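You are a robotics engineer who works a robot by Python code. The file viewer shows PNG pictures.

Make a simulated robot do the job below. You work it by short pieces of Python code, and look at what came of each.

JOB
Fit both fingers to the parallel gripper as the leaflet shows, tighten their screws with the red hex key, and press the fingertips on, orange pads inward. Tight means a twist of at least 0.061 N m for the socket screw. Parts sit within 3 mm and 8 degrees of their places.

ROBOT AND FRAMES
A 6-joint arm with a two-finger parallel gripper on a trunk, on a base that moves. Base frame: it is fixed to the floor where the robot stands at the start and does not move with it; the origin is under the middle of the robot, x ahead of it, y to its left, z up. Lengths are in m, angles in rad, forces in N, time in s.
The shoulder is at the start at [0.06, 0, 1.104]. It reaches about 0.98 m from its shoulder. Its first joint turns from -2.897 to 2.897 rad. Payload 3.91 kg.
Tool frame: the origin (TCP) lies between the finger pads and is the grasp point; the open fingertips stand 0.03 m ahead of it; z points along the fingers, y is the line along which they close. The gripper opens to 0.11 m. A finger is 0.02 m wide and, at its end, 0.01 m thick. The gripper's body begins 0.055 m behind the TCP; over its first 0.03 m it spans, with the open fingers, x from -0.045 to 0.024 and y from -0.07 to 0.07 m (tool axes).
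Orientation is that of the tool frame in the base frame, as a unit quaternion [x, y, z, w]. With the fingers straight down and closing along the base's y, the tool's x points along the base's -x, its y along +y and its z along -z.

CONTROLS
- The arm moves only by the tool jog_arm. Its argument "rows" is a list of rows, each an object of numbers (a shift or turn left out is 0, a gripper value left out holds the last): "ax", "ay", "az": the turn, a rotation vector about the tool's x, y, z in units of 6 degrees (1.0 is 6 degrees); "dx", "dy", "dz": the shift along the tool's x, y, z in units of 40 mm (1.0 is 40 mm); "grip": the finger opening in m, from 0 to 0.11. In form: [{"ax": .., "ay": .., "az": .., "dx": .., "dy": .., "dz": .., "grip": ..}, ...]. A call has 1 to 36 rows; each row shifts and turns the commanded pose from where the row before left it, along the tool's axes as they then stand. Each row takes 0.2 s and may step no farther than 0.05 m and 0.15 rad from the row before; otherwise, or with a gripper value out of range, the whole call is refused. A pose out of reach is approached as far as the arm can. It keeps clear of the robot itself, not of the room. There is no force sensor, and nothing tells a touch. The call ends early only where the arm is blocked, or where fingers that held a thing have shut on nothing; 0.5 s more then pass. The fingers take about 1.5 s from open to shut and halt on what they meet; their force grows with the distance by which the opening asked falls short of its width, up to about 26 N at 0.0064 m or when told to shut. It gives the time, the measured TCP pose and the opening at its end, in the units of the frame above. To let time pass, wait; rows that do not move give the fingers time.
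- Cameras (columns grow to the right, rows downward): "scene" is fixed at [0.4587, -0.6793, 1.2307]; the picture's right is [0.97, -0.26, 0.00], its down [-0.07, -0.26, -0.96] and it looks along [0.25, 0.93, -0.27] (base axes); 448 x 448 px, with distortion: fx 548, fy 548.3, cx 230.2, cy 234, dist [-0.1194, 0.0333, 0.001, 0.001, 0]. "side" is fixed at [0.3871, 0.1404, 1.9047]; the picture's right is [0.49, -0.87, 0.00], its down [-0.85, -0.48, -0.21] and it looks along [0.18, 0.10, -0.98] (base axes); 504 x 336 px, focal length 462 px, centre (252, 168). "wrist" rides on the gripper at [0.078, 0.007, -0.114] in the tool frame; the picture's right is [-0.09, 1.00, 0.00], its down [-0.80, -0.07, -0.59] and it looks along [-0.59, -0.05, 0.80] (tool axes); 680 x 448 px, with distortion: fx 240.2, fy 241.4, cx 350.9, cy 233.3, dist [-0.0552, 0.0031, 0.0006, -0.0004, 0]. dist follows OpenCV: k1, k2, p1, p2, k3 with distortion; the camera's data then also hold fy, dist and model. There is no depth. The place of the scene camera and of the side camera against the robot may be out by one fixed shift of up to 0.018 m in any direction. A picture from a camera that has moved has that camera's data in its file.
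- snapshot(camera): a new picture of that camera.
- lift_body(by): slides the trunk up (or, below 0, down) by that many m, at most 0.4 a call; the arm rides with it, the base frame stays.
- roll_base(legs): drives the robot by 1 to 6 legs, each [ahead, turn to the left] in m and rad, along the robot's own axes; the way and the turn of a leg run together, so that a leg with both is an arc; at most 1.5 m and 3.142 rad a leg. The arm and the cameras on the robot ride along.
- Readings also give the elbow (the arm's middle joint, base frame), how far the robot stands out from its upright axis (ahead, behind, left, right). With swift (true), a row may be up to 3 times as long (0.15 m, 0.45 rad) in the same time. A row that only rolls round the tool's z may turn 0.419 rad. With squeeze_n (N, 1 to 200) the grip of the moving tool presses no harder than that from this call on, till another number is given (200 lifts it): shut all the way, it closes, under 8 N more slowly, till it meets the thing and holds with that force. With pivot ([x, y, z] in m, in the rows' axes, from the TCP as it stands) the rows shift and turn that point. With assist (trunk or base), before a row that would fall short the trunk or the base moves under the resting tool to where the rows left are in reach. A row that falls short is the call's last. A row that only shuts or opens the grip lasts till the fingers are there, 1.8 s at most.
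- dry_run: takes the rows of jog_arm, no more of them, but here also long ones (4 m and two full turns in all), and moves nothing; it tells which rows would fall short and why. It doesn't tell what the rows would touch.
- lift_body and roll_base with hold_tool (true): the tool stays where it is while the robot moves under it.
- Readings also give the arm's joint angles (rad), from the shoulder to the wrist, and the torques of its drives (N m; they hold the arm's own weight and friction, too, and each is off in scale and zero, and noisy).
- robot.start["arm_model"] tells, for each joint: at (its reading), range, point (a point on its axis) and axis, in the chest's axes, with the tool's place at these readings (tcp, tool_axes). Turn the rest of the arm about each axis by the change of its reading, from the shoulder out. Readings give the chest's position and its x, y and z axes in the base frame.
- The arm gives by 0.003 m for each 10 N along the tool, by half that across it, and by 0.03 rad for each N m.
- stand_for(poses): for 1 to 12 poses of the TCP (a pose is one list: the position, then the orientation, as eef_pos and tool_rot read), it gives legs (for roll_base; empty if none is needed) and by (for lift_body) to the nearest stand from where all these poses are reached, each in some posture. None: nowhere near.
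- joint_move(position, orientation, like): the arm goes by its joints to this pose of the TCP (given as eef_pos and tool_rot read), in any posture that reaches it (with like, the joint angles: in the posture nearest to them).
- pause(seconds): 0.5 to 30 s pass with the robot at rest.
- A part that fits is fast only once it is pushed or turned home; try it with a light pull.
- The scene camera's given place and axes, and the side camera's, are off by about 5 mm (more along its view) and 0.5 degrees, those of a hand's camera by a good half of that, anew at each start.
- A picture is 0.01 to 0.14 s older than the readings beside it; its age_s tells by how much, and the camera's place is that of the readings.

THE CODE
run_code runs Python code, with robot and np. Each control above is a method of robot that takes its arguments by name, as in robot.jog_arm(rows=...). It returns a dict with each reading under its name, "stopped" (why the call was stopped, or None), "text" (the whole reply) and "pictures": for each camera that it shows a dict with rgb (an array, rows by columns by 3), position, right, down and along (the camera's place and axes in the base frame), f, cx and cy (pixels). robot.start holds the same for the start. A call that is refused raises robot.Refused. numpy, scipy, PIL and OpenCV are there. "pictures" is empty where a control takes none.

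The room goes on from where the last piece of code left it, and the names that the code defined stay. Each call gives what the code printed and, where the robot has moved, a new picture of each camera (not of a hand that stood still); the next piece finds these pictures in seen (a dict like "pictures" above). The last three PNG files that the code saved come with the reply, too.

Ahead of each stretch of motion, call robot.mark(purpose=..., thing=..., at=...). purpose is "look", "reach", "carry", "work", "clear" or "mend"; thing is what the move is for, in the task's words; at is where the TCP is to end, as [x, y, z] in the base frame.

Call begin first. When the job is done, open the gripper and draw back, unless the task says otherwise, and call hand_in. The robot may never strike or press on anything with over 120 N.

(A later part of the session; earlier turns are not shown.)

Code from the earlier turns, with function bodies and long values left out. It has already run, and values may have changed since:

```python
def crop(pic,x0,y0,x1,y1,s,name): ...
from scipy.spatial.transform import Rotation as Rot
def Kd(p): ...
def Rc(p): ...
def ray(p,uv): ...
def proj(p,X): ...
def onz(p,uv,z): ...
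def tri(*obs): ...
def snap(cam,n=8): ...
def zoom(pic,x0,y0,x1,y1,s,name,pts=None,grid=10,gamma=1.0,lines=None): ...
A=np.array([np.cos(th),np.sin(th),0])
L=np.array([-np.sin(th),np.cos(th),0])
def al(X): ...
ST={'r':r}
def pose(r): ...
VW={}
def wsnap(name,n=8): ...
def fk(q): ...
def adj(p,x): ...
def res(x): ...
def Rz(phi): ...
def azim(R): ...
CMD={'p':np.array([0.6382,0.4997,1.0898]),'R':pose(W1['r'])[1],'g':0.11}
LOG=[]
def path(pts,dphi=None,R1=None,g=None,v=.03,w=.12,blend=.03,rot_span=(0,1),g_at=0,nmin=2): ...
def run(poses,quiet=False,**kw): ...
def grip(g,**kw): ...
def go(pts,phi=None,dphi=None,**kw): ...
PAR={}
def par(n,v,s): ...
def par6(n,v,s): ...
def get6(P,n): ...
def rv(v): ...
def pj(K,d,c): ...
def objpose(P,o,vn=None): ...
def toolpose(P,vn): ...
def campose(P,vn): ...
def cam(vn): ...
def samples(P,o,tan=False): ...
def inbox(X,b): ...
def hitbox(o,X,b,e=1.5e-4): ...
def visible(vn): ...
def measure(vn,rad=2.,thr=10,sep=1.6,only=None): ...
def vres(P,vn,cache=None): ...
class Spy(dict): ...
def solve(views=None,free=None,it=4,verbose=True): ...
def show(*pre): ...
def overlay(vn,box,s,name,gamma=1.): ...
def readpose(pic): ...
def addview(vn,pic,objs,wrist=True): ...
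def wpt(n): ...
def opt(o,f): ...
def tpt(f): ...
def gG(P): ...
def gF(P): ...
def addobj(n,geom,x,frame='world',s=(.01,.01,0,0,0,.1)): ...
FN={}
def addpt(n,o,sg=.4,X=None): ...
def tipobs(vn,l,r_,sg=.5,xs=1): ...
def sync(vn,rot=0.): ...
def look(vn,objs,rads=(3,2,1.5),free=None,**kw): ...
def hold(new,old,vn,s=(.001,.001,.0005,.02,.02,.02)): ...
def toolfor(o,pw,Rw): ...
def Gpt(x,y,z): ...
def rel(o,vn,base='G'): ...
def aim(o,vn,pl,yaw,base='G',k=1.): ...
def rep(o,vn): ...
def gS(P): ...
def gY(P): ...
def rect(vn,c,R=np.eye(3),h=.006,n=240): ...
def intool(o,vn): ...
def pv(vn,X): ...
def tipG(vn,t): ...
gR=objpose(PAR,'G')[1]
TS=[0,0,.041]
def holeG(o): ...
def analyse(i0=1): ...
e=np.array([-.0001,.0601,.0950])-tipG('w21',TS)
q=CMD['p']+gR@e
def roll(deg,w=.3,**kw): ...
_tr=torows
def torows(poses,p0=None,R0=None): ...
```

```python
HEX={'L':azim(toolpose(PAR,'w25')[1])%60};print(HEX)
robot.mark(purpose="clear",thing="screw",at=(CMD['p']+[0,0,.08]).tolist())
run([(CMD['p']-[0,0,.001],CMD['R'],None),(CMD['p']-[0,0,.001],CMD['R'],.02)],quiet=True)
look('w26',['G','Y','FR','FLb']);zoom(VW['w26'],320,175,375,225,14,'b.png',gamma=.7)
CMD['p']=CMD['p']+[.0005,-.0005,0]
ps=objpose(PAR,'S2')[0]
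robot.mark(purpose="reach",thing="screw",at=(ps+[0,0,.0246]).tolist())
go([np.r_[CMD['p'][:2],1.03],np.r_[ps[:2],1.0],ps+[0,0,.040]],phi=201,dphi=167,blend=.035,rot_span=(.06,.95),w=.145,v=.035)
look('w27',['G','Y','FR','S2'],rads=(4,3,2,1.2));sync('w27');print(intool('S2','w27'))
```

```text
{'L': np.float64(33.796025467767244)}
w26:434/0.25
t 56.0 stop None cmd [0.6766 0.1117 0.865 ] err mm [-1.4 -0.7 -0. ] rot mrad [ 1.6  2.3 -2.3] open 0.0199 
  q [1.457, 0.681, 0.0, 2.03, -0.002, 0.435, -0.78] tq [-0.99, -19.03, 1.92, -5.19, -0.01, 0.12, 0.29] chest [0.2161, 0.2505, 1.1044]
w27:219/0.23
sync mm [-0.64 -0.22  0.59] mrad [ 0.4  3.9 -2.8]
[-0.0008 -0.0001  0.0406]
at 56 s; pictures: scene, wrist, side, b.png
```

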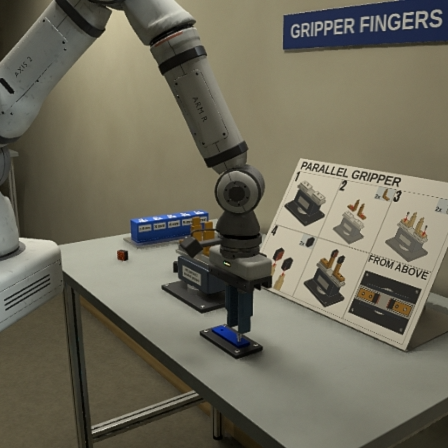

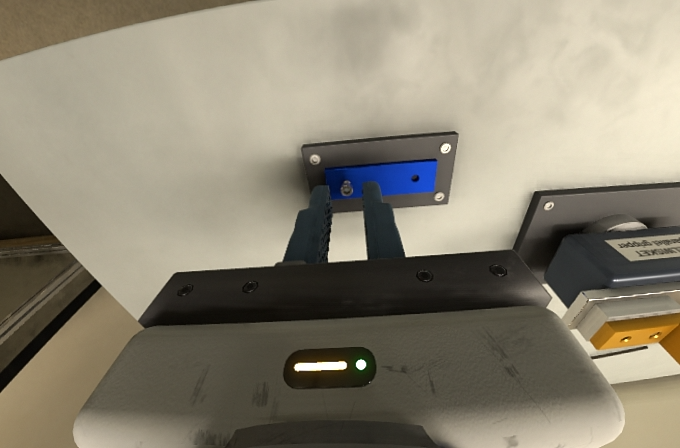

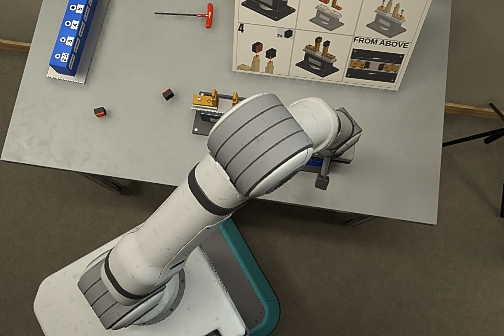

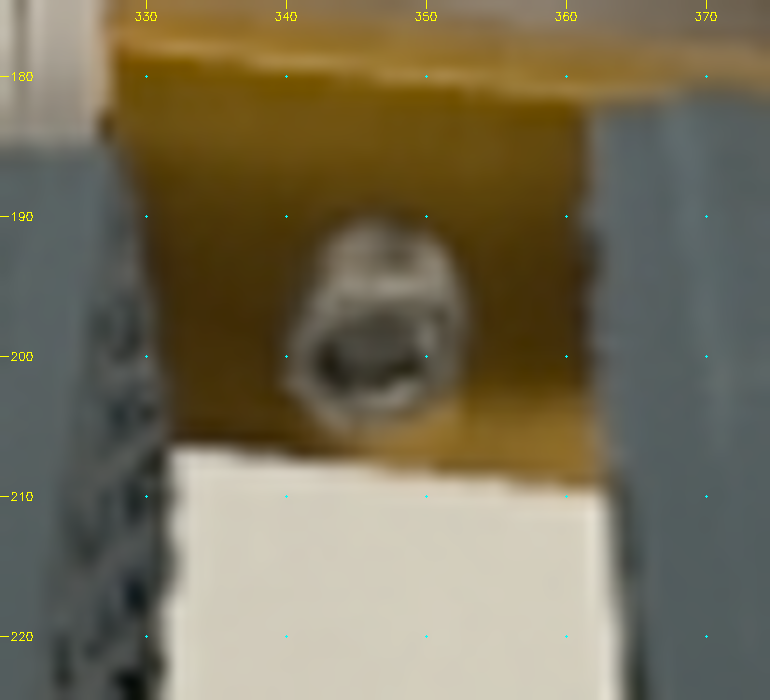

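```python
go([ps+[0,0,.0246]],v=.008)
look('w28',['Y','G','S2'],rads=(2,1.2));e=intool('S2','w28');print(e)
if abs(e[0])>.0006 or abs(e[1])>.0007 or abs(e[2]-.0247)>.0008:
    go([CMD['p']+CMD['R']@(e-[0,0,.0247])]);look('w28',['Y','G','S2'],rads=(2,1.2));e=intool('S2','w28');print(e)
if abs(e[0])<.001 and abs(e[1])<.001 and abs(e[2]-.0247)<.001:
    grip(0.,squeeze_n=18)
    look('w29',['Y','G'],rads=(2,1.2));print(intool('S2','w29'));zoom(VW['w29'],320,175,370,220,14,'a.png',gamma=.7)
```

```text
t 57.1 stop None cmd [0.6766 0.1117 0.8496] err mm [-0.6  1.4 -1.3] rot mrad [ 1.6  2.3 -4.7] open 0.0199 
  q [1.454, 0.717, 0.0, 2.025, -0.002, 0.401, -0.777] tq [-1.01, -19.9, 1.82, -4.56, 0.07, 0.1, 0.26] chest [0.2159, 0.2506, 1.1044]
w28:198/0.22
[ 0.0001 -0.0012  0.024 ]
t 57.6 stop None cmd [0.6769 0.1105 0.8503] err mm [ 0.6  0.3 -1.1] rot mrad [ 1.6  2.3 -4.7] open 0.0199 
  q [1.456, 0.717, 0.0, 2.021, -0.002, 0.405, -0.778] tq [-0.52, -20.01, 2.0, -5.24, 0.07, 0.23, 0.18] chest [0.2161, 0.2505, 1.1044]
w28:189/0.22
[ 0.0006 -0.      0.0248]
t 58.8 stop None cmd [0.6769 0.1105 0.8503] err mm [ 0.7  0.2 -1.3] rot mrad [ 1.6  2.3 -4.7] open 0.0072 
  q [1.456, 0.719, 0.0, 2.021, 0.0, 0.405, -0.778] tq [-0.73, -19.92, 1.84, -5.13, 0.03, 0.17, 0.26] chest [0.216, 0.2506, 1.1044]
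w29:175/0.22
[0.0005 0.0003 0.0246]
at 59 s; pictures: scene, wrist, side, a.png
```

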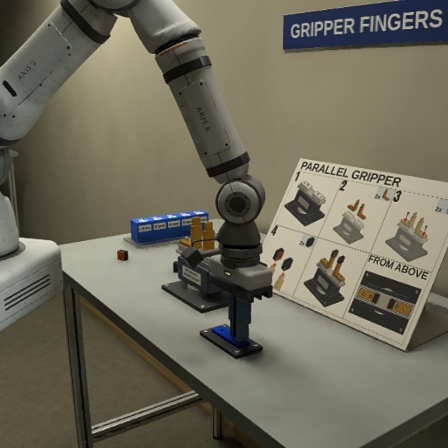

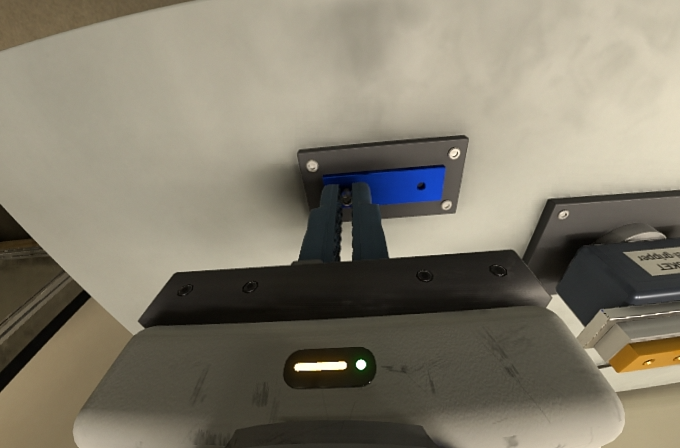

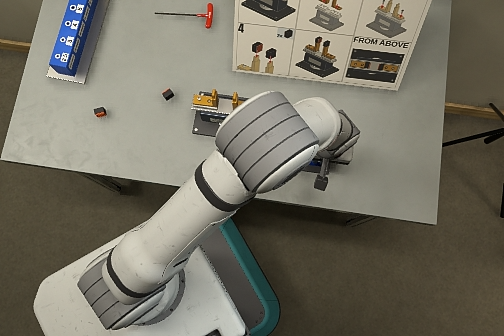

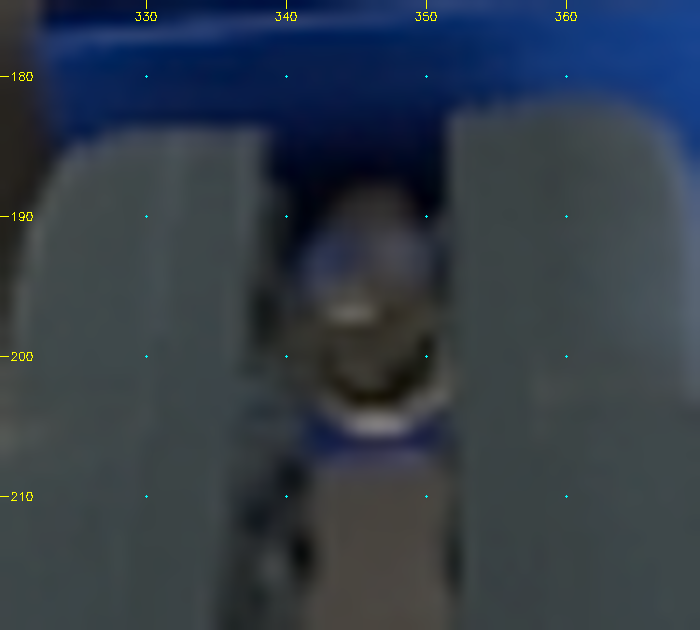

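```python
CMD['p']=CMD['p']+.7*(toolpose(PAR,'w29')[0]-CMD['p'])
hR=Gpt(0,-.0602,PAR['g_jz']+.0075)
robot.mark(purpose="carry",thing="screw",at=(hR+[0,0,.033]).tolist())
p0=CMD['p'].copy();pre=[(p0+[0,0,d],CMD['R'],None) for d in(.003,.008)]
CMD['p']=pre[-1][0];main=path([np.r_[p0[:2],.985],np.r_[hR[:2],.985],hR+[0,0,.049]],R1=Rz(336),dphi=135,blend=.04,rot_span=(.05,.95),w=.145,v=.035);CMD['p']=p0
run(pre+main)
TS=[.0004,0,.0407]
look('w30',['G','Y','FLb','FR'],rads=(4,3,2,1.5));print(tipG('w30',TS)*1e3,holeG('FR')*1e3)
p,R=toolpose(PAR,'w30');zoom(VW['w30'],320,165,375,215,14,'a.png',gamma=.6,pts=pv('w30',[p+R@[.0027,0,.0407],p+R@[.0004,0,.0246]]))
zoom(snap('scene'),200,225,245,270,16,'c.png',pts=pv('S',p+R@TS))
```

```text
t 63.7 stop None cmd [0.689  0.3033 0.9531] err mm [-0.6  0.5 -0.5] rot mrad [ 6.3  0.7 -4.1] open 0.0072 
  q [1.04, 0.45, 0.0, 2.114, 0.01, 0.578, -2.728] tq [-0.45, -17.26, 1.91, -6.05, 0.12, 0.06, 0.23] chest [0.2161, 0.2507, 1.1044]
w30:382/0.21
[ -0.448  -60.2591 111.5059] [  0.3199 -60.4192 102.8675]
at 64 s; pictures: scene, wrist, side, a.png, c.png
```

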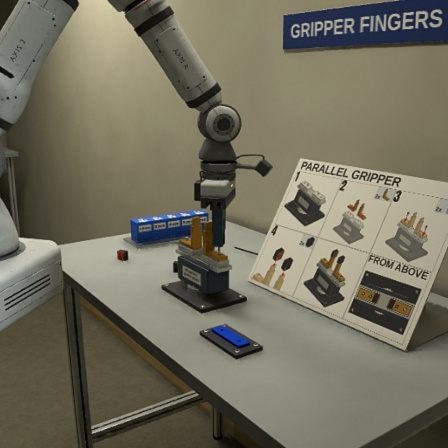

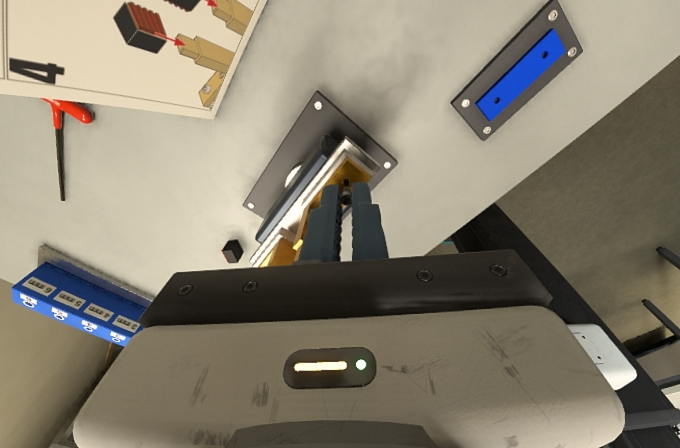

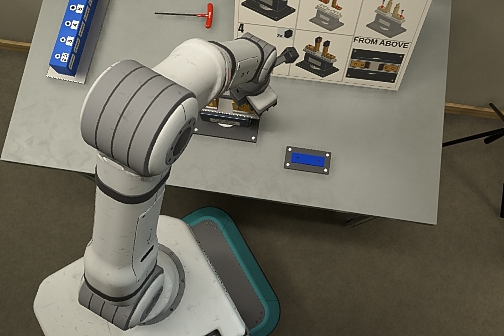

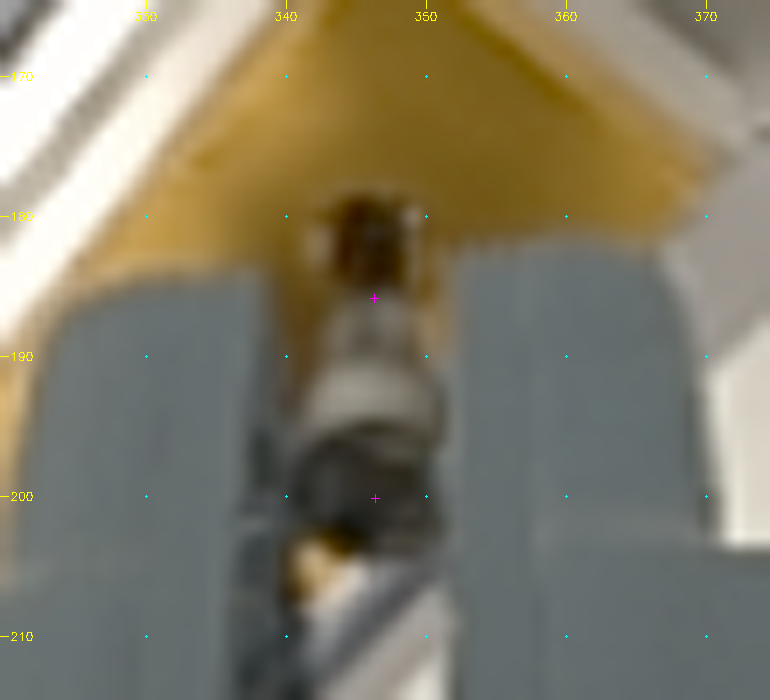

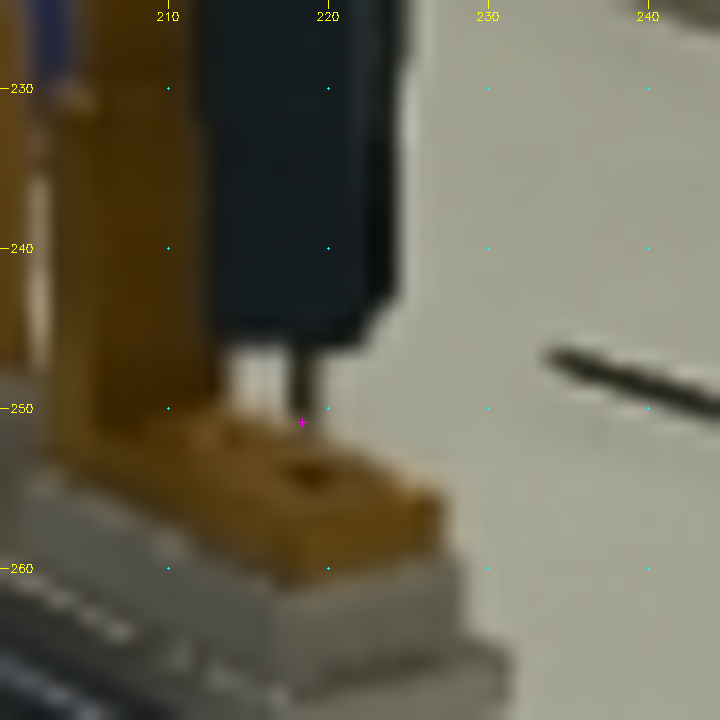

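```python
ALL=['G','Y','FLb','FR'];tgt=np.array([.0002,-.0603])
def step(vn,t,xyz,**kw): return go([CMD['p']+gR@(np.array(xyz)-tipG(vn,t))],**kw)
step('w30',TS,[*tgt,.1042],v=.005)
look('w31',ALL);t=tipG('w31',TS);print(t*1e3)
if np.linalg.norm(t[:2]-tgt)<.0011:
    q=CMD['p']+gR@(np.array([*tgt,.1034])-t)
    run([(q-[0,0,d],CMD['R'],None) for d in(0,.0005,.002,.003)])
    look('w32',ALL);print(tipG('w32',TS)*1e3);zoom(VW['w32'],320,165,375,215,14,'a.png',gamma=.6)
```

```text
t 64.6 stop None cmd [0.6896 0.3035 0.9458] err mm [-0.  -1.3  0.3] rot mrad [ 5.9 -1.2 -4.1] open 0.0072 
  q [1.04, 0.466, 0.0, 2.112, 0.012, 0.562, -2.728] tq [-0.51, -16.59, 1.84, -6.17, -0.02, 0.07, 0.19] chest [0.216, 0.2507, 1.1044]
w31:375/0.24
[  0.1886 -60.6639 104.4895]
t 65.6 stop None cmd [0.6895 0.3038 0.9417] err mm [-1.4 -2.   1.1] rot mrad [ 5.9 -1.2 -4.1] open 0.0072 
  q [1.04, 0.475, 0.0, 2.115, 0.012, 0.552, -2.728] tq [-0.76, -16.63, 1.93, -6.12, 0.01, 0.06, 0.25] chest [0.2161, 0.2507, 1.1044]
w32:368/0.21
[ -0.0731 -60.5253 100.1978]
at 66 s; pictures: scene, wrist, side, a.png
```

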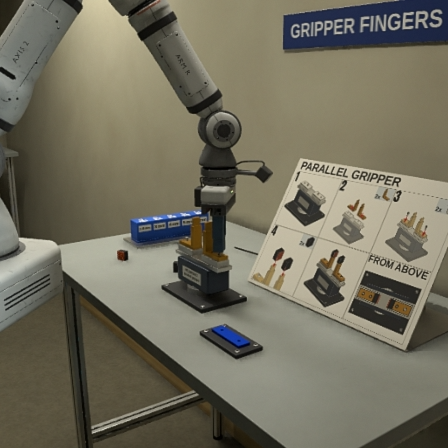

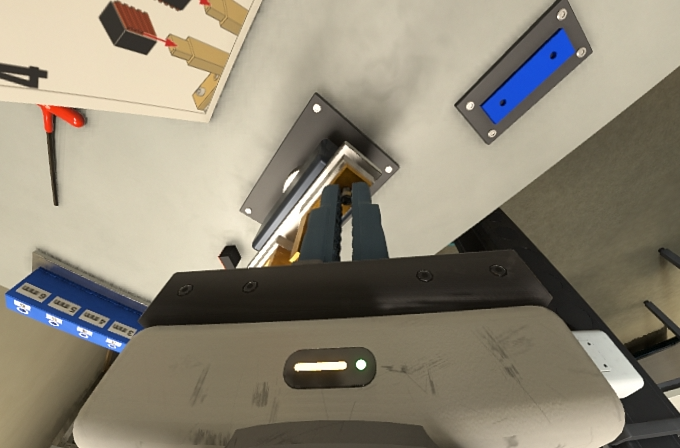

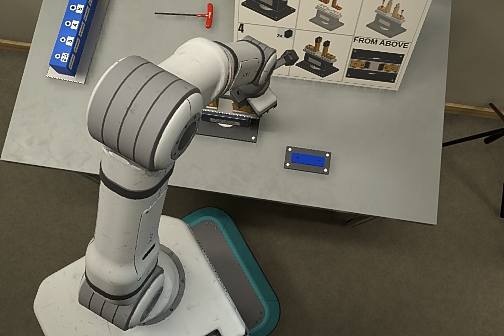

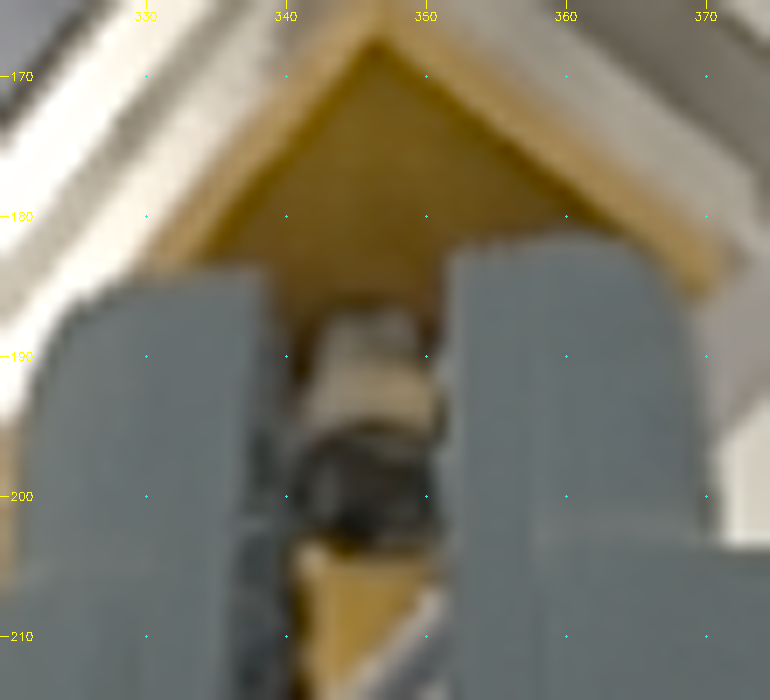

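```python
q=CMD['p']+gR@(np.array([0,-.0602,.0950])-tipG('w32',TS))
run([(q+[0,0,d],CMD['R'],None) for d in(.004,.002,.0007,0)])
look('w33',ALL);t=tipG('w33',TS);print(t*1e3)
def proll(deg,pivot,dz=0.,w=.3,quiet=False,**kw):
    n=1
    while True:
        k=np.arange(n)+.5;vel=np.minimum(1,np.minimum(k,n-k)/1.5);du=vel/vel.sum()
        if du.max()*abs(np.radians(deg))<=w and (dz==0 or du[0]*abs(np.radians(deg))<.145): break
        n+=1
    rows=[{'az':float(deg*d/6)} for d in du]
    if dz: rows[0]['dz']=dz/.04/(2 if n>1 else 1);rows[-1]['dz']=rows[0]['dz']
    pv_=np.array(pivot,float)
    r=robot.jog_arm(rows=rows,pivot=pv_.tolist(),**kw);ST['r']=r
    R1=CMD['R']@rv([0,0,np.radians(deg)]);CMD['p']=CMD['p']+CMD['R']@(pv_+[0,0,dz])-R1@pv_;CMD['R']=R1
    p,R=pose(r);LOG.append((CMD['p'].copy(),CMD['R'].copy(),{k:v for k,v in r.items() if k!='pictures'}))
    if not quiet or r['stopped']: print('t',r['time'],'stop',r['stopped'],'az',round(azim(R),1),'err mm',((p-CMD['p'])*1e3).round(1),'rot mrad',(Rot.from_matrix(R@CMD['R'].T).as_rotvec()*1e3).round(1),'open',r['opening'],'q7',r['joint angles'][6],'tq',r['joint torques'])
    return r
if t[2]<.0968:
    robot.mark(purpose="work",thing="screw",at=CMD['p'].tolist())
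    proll(320,[.0004,0,0],dz=.0005)
    look('w34',ALL);print(tipG('w34',TS)*1e3)
    go([CMD['p']+[0,0,.0026]],v=.002)
    look('w35',ALL);print(tipG('w35',TS)*1e3);zoom(VW['w35'],320,165,375,215,14,'b.png',gamma=.6)
```

```text
t 66.6 stop None cmd [0.6894 0.3041 0.9365] err mm [-0.2 -0.1  0.9] rot mrad [ 5.9 -1.2 -4.1] open 0.0072 
  q [1.038, 0.483, 0.0, 2.117, 0.009, 0.541, -2.723] tq [-2.68, -15.13, 1.94, -5.91, 0.3, 0.03, 0.27] chest [0.2158, 0.2504, 1.1044]
w33:368/0.24
[ -0.2368 -60.057   95.9758]
t 71.0 stop None az 15.7 err mm [-0.6 -2.4  1.5] rot mrad [-0.6  4.  -4.5] open 0.0072 q7 2.868 tq [-1.85, -15.9, 1.77, -7.31, 0.22, -0.49, 0.17]
w34:593/0.25
[ -0.1439 -60.0351  95.3048]
t 71.4 stop None cmd [0.6894 0.3039 0.9386] err mm [-0.6 -2.3 -1.1] rot mrad [-0.6  4.  -4.5] open 0.0072 
  q [1.037, 0.485, 0.0, 2.115, 0.0, 0.543, 2.871] tq [-2.37, -18.93, 1.88, -6.34, 0.32, 0.11, 0.29] chest [0.2161, 0.2504, 1.1042]
w35:591/0.26
[ -0.1584 -60.0353  95.3266]
at 71 s; pictures: scene, wrist, side, b.png
```

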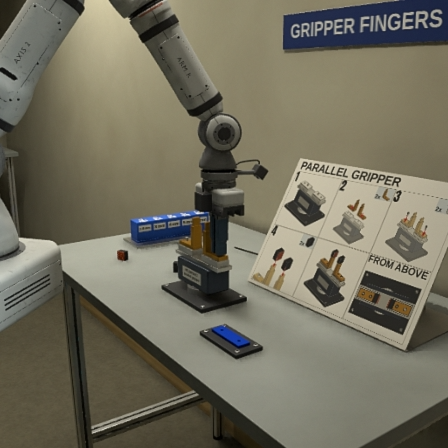

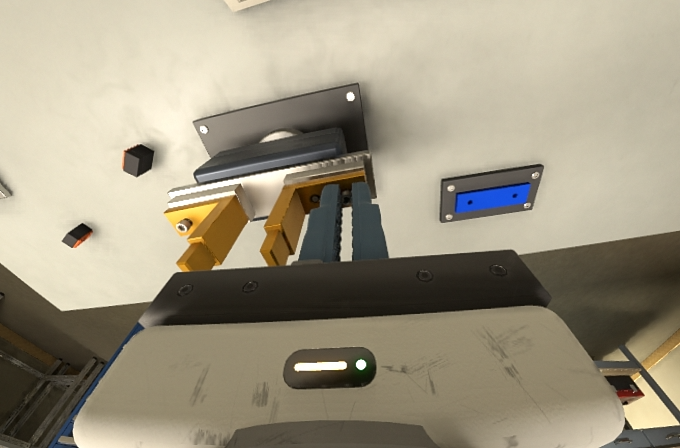

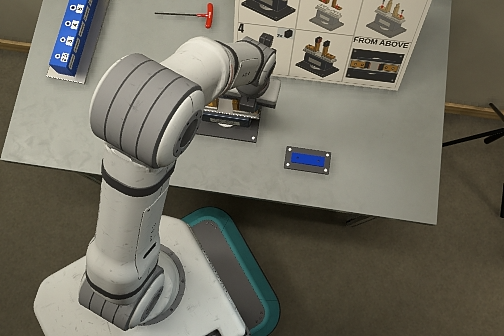

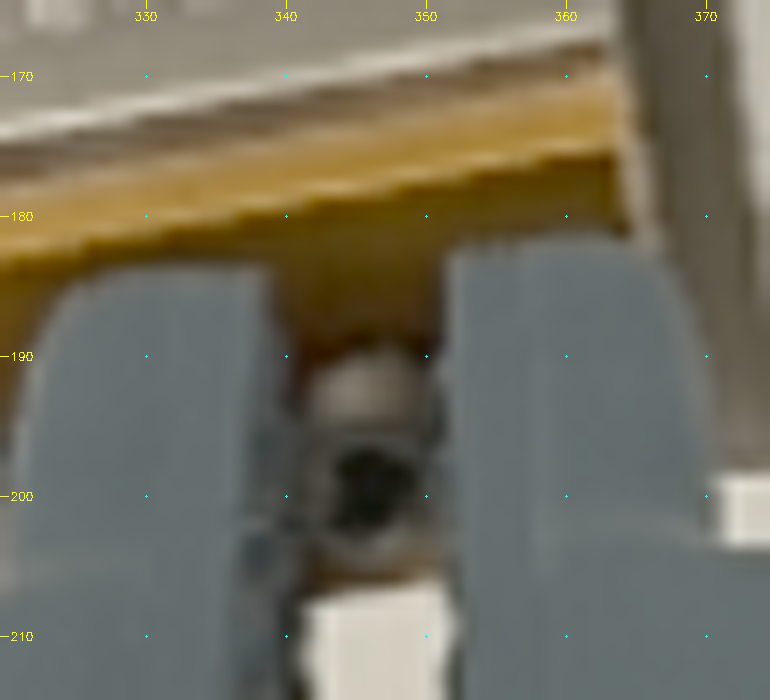

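```python
HEX['R']=azim(toolpose(PAR,'w35')[1])%60
X,e=tri((cam('w1'),(111,321)),(cam('S'),(300,158)));print('leaf top',X,al(X),e)
print('leafL',al(FN['leafL'](PAR,None)))
for n,o in dict(E2=[('D',(207.5,25.3)),('w2',(247.5,227.3))],H=[('D',(209.4,15)),('w2',(247.8,246))],tip=[('D',(154.3,12.6)),('w2',(360,253.3)),('S',(233.8,246.8)),('w1',(325.5,242.3))]).items():
    X,e=tri(*[(cam(c),uv) for c,uv in o]);print(n,X,al(X),e)
for uv in[(207.5,25.3),(209.4,15),(209.5,5.2)]: print(onz(cam('D'),uv,.808))
zoom(VW['w32'],20,90,110,215,8,'a.png');zoom(VW['w35'],155,190,235,280,10,'b.png');zoom(snap('scene'),170,90,290,280,5,'c.png')
```

```text
leaf top [0.9196 0.4682 1.0654] [1.0263 0.1076 1.0654] [0.0002587465882852989, 0.0002587465882843994]
leafL [0.8751 0.1027 0.805 ]
E2 [0.8547 0.5273 0.8087] [0.9869 0.1859 0.8087] [0.0002054212342923933, 0.00020542123429229884]
H [0.8815 0.5372 0.8103] [1.0155 0.1856 0.8103] [0.00015641144131738876, 0.0001564114413176125]
tip [0.8193 0.6685 0.8032] [1.0045 0.3305 0.8032] [0.00022833190453000994, 0.00011391253017674563, 0.00045902969833997, 0.00021939699484143128]
[0.8549 0.5274 0.808 ]
[0.8825 0.5379 0.808 ]
[0.9068 0.552  0.808 ]
at 71 s; pictures: a.png, b.png, c.png
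```

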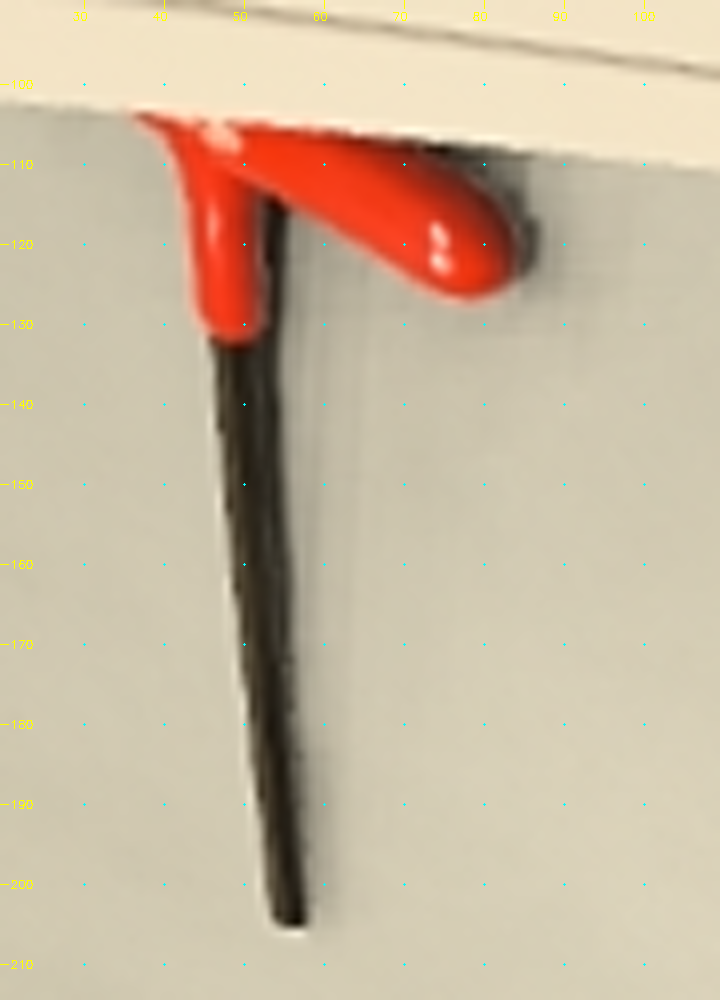

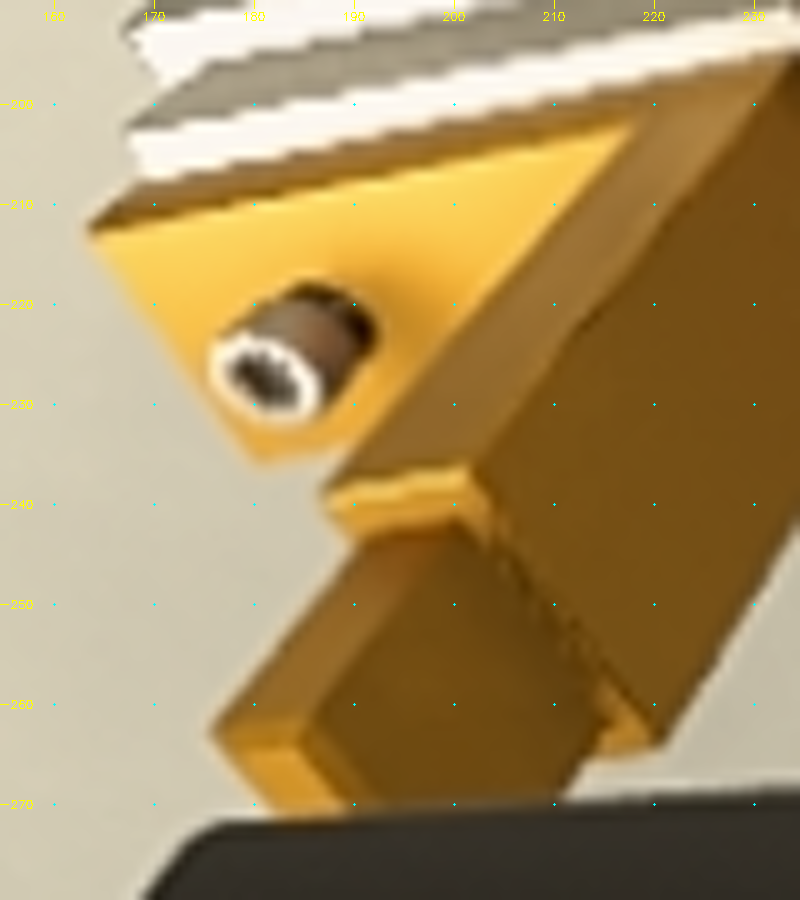

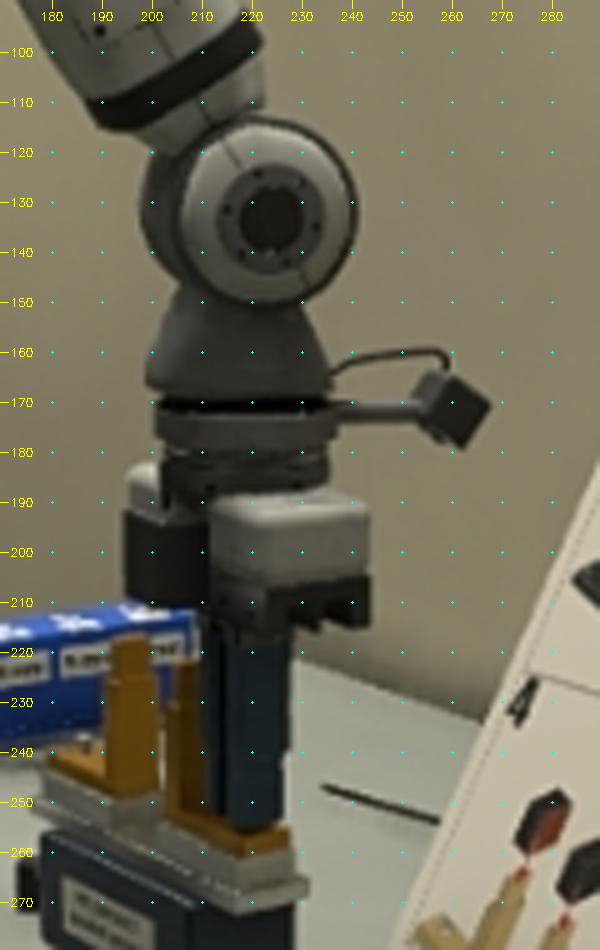

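```python
robot.mark(purpose="clear",thing="screw",at=(CMD['p']+[0,0,.08]).tolist())
run([(CMD['p']-[0,0,.001],CMD['R'],None),(CMD['p']-[0,0,.001],CMD['R'],.02)],quiet=True)
look('w36',ALL);zoom(VW['w36'],320,175,375,225,14,'b.png',gamma=.7);sync('w36')
KC=np.array([.8809,.5397,.8085]);KAZ=115.4
robot.mark(purpose="reach",thing="red hex key",at=(KC+[0,0,.024]).tolist())
W_=lambda a,l,z:a*A+l*L+np.array([0,0,z])
go([np.r_[CMD['p'][:2],1.03],W_(.80,.23,1.03),W_(1.016,.192,.95),KC+[0,0,.06]],phi=KAZ,blend=.04,rot_span=(.1,.6),w=.145,v=.035,g=.096,g_at=.2)
look('w37',['G','FLb'],rads=(3,2,1.5))
zoom(VW['w37'],270,20,430,230,5,'a.png')
```

```text
w36:565/0.25
sync mm [-0.63 -0.59  0.31] mrad [-0.4  3.4 -6.5]
t 78.2 stop None cmd [0.8809 0.5397 0.8685] err mm [ 0.1 -0.4 -1.9] rot mrad [ 1.7 -1.1 -4.1] open 0.0965 
  q [0.681, 1.04, 0.0, 1.203, 0.003, 0.895, 1.485] tq [-0.45, -27.4, 2.08, -8.18, -0.02, 0.06, 0.2] chest [0.2161, 0.2504, 1.1045]
w37:114/0.28
at 78 s; pictures: scene, wrist, side, b.png, a.png
```

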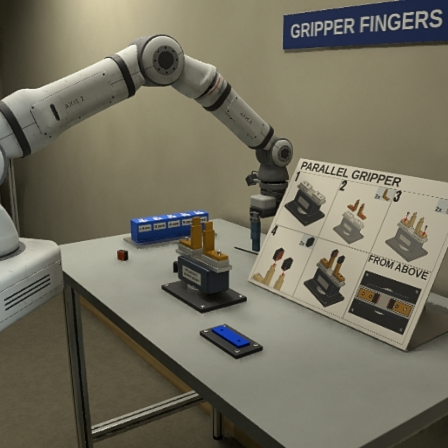

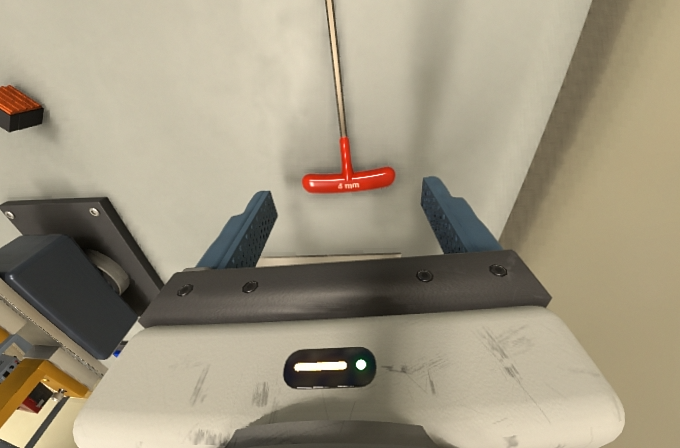

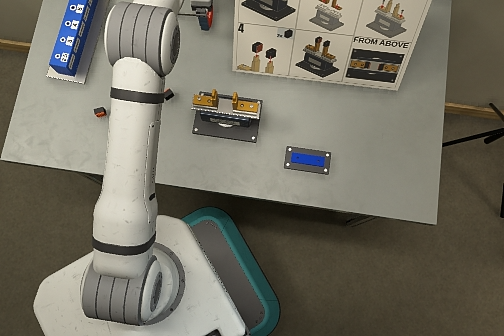

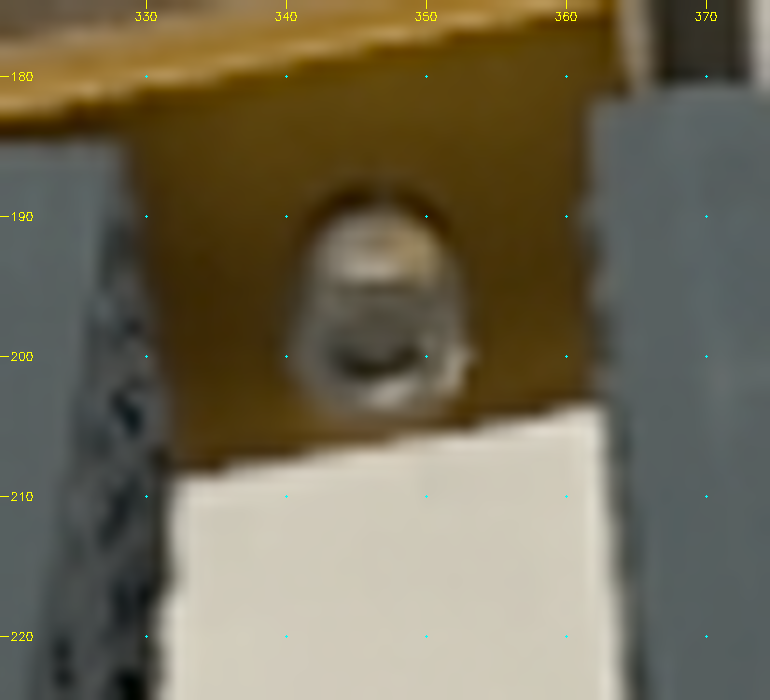

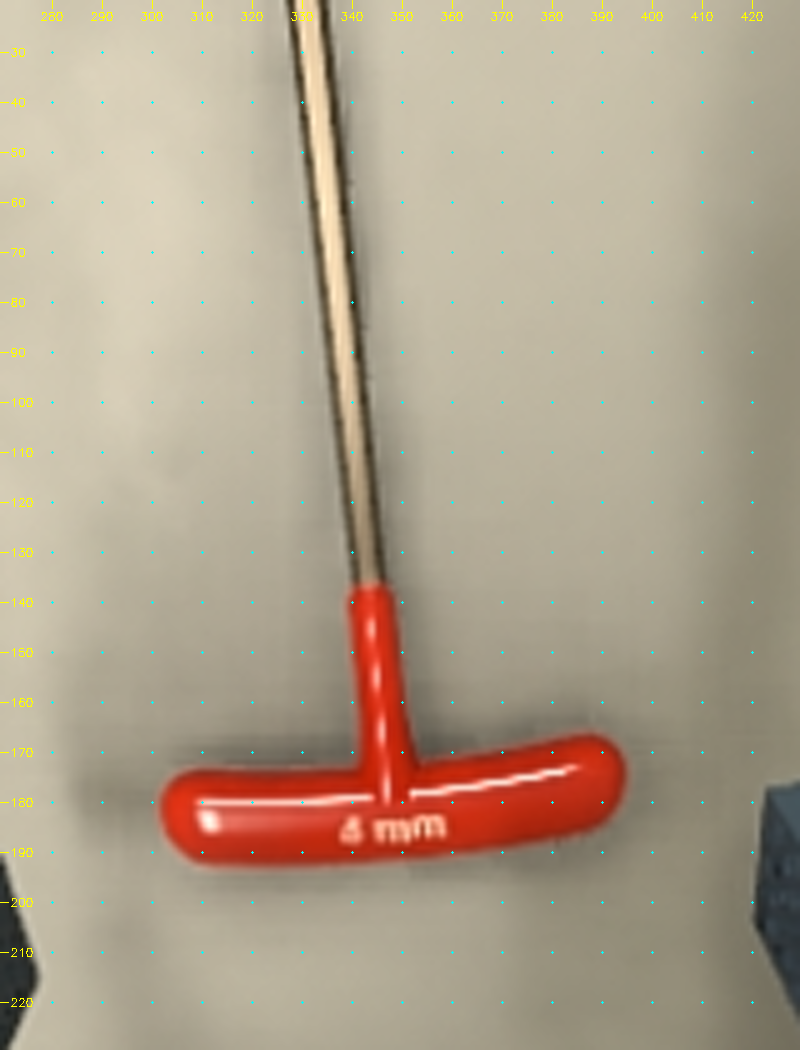

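```python
c=cam('w37');e1,e2,hc=[onz(c,uv,.8083) for uv in[(311.3,183),(385.5,176.3),(348.3,182)]]
s1=onz(c,(343.5,137),.8072);s2=onz(c,(331.3,21),.804)
print(e1,e2,hc,np.linalg.norm(e1-e2),np.degrees(np.arctan2(*(e2-e1)[1::-1])),np.degrees(np.arctan2(*(s2-s1)[1::-1])),np.linalg.norm(onz(c,(301.7,182.5),.8083)-onz(c,(394.8,174.5),.8083)))
KC=(e1+e2)/2*.75+hc*.25;KAZ=(np.degrees(np.arctan2(*(e2-e1)[1::-1]))+90+np.degrees(np.arctan2(*(s2-s1)[1::-1])))/2;print(KC,KAZ)
show('w37.');sync('w37')
go([np.r_[KC[:2],PAR['zt']+.0345]],phi=KAZ,v=.012)
look('w38',['G'],rads=(3,2,1.5));p,R=toolpose(PAR,'w38');print(p,R.T@(KC-p));show('w38.')
zoom(VW['w38'],260,130,440,240,6,'a.png',pts=pv('w38',[e1,e2,hc]))
```

```text
[0.8565 0.5276 0.8083] [0.9078 0.552  0.8083] [0.883  0.538  0.8083] 0.05676344079272859 25.47938533362644 115.42481330009609 0.07103114441405806
[0.8824 0.5394 0.8083] 115.45209931686126
w37.x=-0.08(0.17) w37.y=-0.10(0.22) w37.z=-0.48(0.23) w37.a=0.20(0.80) w37.b=0.27(0.73) w37.c=-0.19(0.74)
sync mm [ 0.09  0.35 -1.34] mrad [ 3.4 -1.  -2.9]
t 79.3 stop None cmd [0.8824 0.5394 0.8354] err mm [1.2 0.5 2.2] rot mrad [ 1.7 -1.1 -5. ] open 0.0965 
  q [0.684, 1.096, 0.0, 1.183, 0.003, 0.862, 1.482] tq [-0.76, -27.11, 1.74, -7.88, 0.03, 0.06, 0.25] chest [0.2159, 0.2503, 1.1045]
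w38:79/0.25
[0.8829 0.5382 0.8368] [ 0.0012 -0.      0.0285]
w38.x=0.07(0.19) w38.y=-0.65(0.19) w38.z=-0.32(0.25) w38.a=0.80(0.77) w38.b=0.06(0.85) w38.c=0.83(0.78)
at 79 s; pictures: scene, wrist, side, a.png
```

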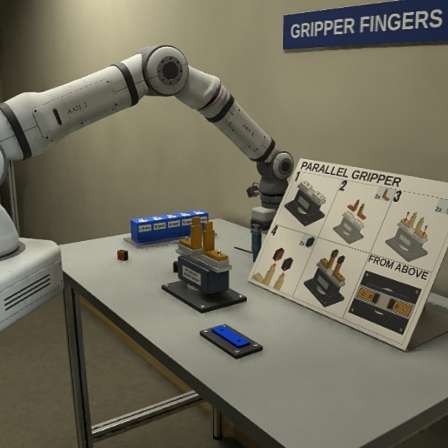

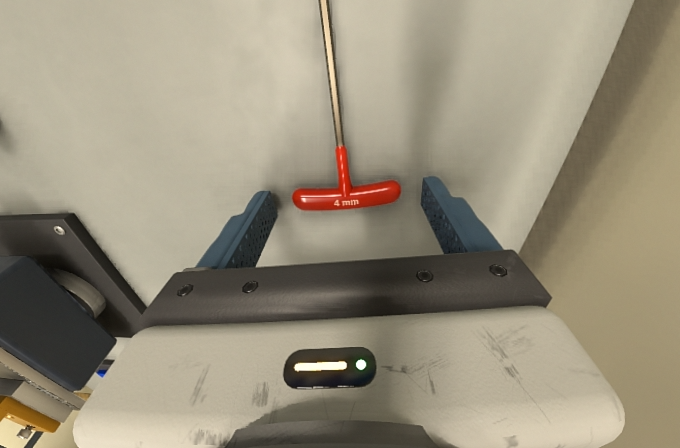

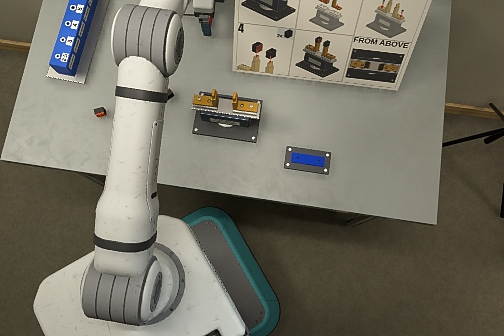

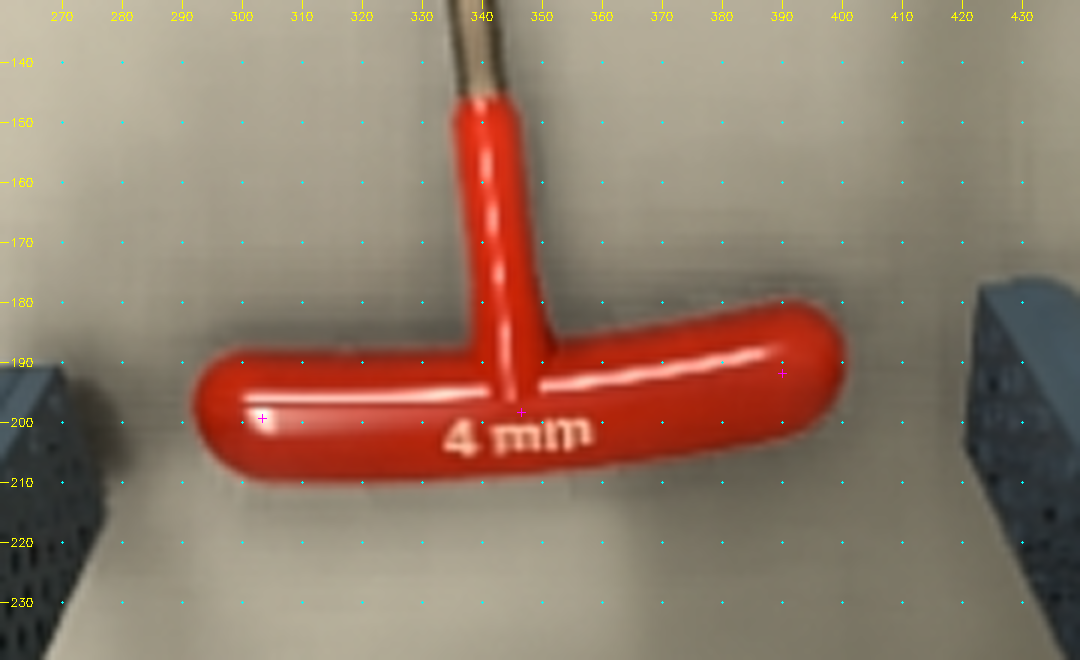

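```python
go([CMD['p']+np.r_[KC[:2],PAR['zt']+.031]-p+R@[.0003,0,0]],v=.003)
look('w39',['G'],rads=(3,2,1.5));p,R=toolpose(PAR,'w39');print(p,R.T@(KC-p))
if p[2]<PAR['zt']+.032:
    grip(0.,squeeze_n=2)
    look('w40',['G'],rads=(3,2,1.5))
    zoom(VW['w40'],260,130,440,240,6,'a.png',pts=pv('w40',[e1,e2,hc]))
```

```text
t 80.1 stop None cmd [0.8817 0.5408 0.8306] err mm [ 0.3 -2.5  2.2] rot mrad [ 2.3 -3.8 -5. ] open 0.0965 
  q [0.681, 1.101, 0.0, 1.183, 0.003, 0.853, 1.485] tq [-1.21, -26.52, 1.72, -8.12, 0.03, 0.1, 0.23] chest [0.2159, 0.2503, 1.1045]
w39:75/0.22
[0.882  0.54   0.8327] [-0.0008 -0.      0.0244]
t 82.0 stop None cmd [0.8817 0.5408 0.8306] err mm [ 0.8 -2.5  1.9] rot mrad [ 1.7 -1.1 -5. ] open 0.0717 
  q [0.681, 1.103, 0.0, 1.18, 0.002, 0.857, 1.485] tq [-0.36, -27.16, 1.84, -7.55, 0.02, 0.18, 0.22] chest [0.2159, 0.2503, 1.1045]
w40:76/0.20
at 82 s; pictures: scene, wrist, side, a.png
```

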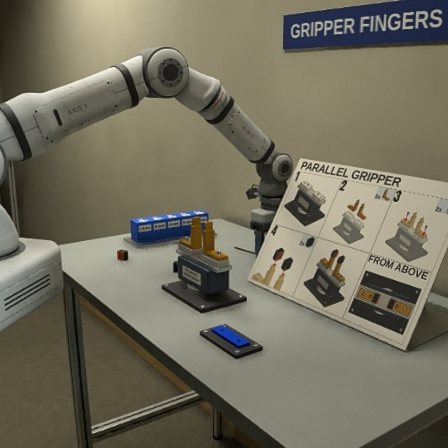

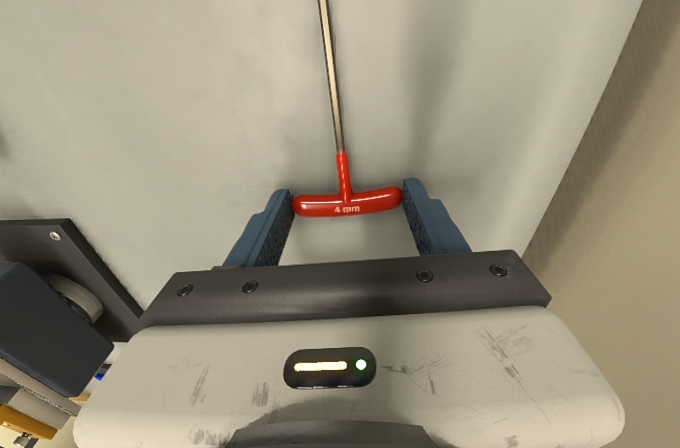

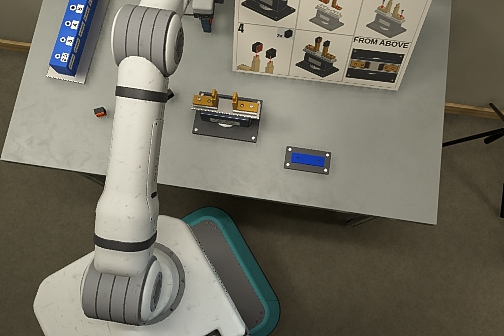

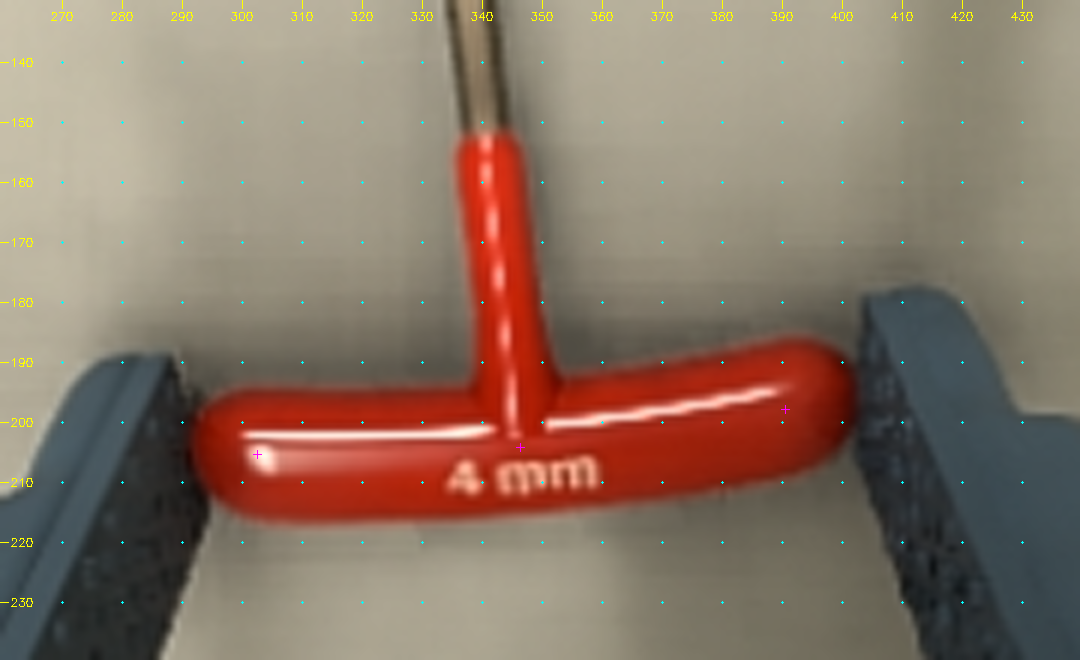

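```python
KEY0=dict(p=toolpose(PAR,'w40')[0].copy(),R=CMD['R'].copy(),cmd=CMD['p'].copy());KL=.1437
ux=CMD['R'][:,0].copy();th0=np.arcsin(.005/KL)
arc=lambda th:KEY0['cmd']+ux*KL*(np.cos(th0)-np.cos(th))+np.array([0,0,KL*(np.sin(th)-np.sin(th0))])
robot.mark(purpose="carry",thing="red hex key",at=(Gpt(0,.06,.11)+[0,0,.168]).tolist())
run([(arc(np.radians(a)),CMD['R'],None) for a in(3.5,7,12,17,21,23)])
look('w41',['G'],rads=(3,2,1.5))
zoom(snap('scene'),200,180,300,280,9,'a.png')
```

```text
t 83.5 stop None cmd [0.8768 0.551  0.8818] err mm [ 0.3 -0.6  0.7] rot mrad [ 1.7 -1.1 -5. ] open 0.0717 
  q [0.663, 1.016, 0.0, 1.206, 0.002, 0.916, 1.504] tq [-1.11, -27.29, 2.05, -7.84, 0.05, 0.23, 0.24] chest [0.216, 0.2504, 1.1044]
w41:123/0.35
at 84 s; pictures: scene, wrist, side, a.png
```

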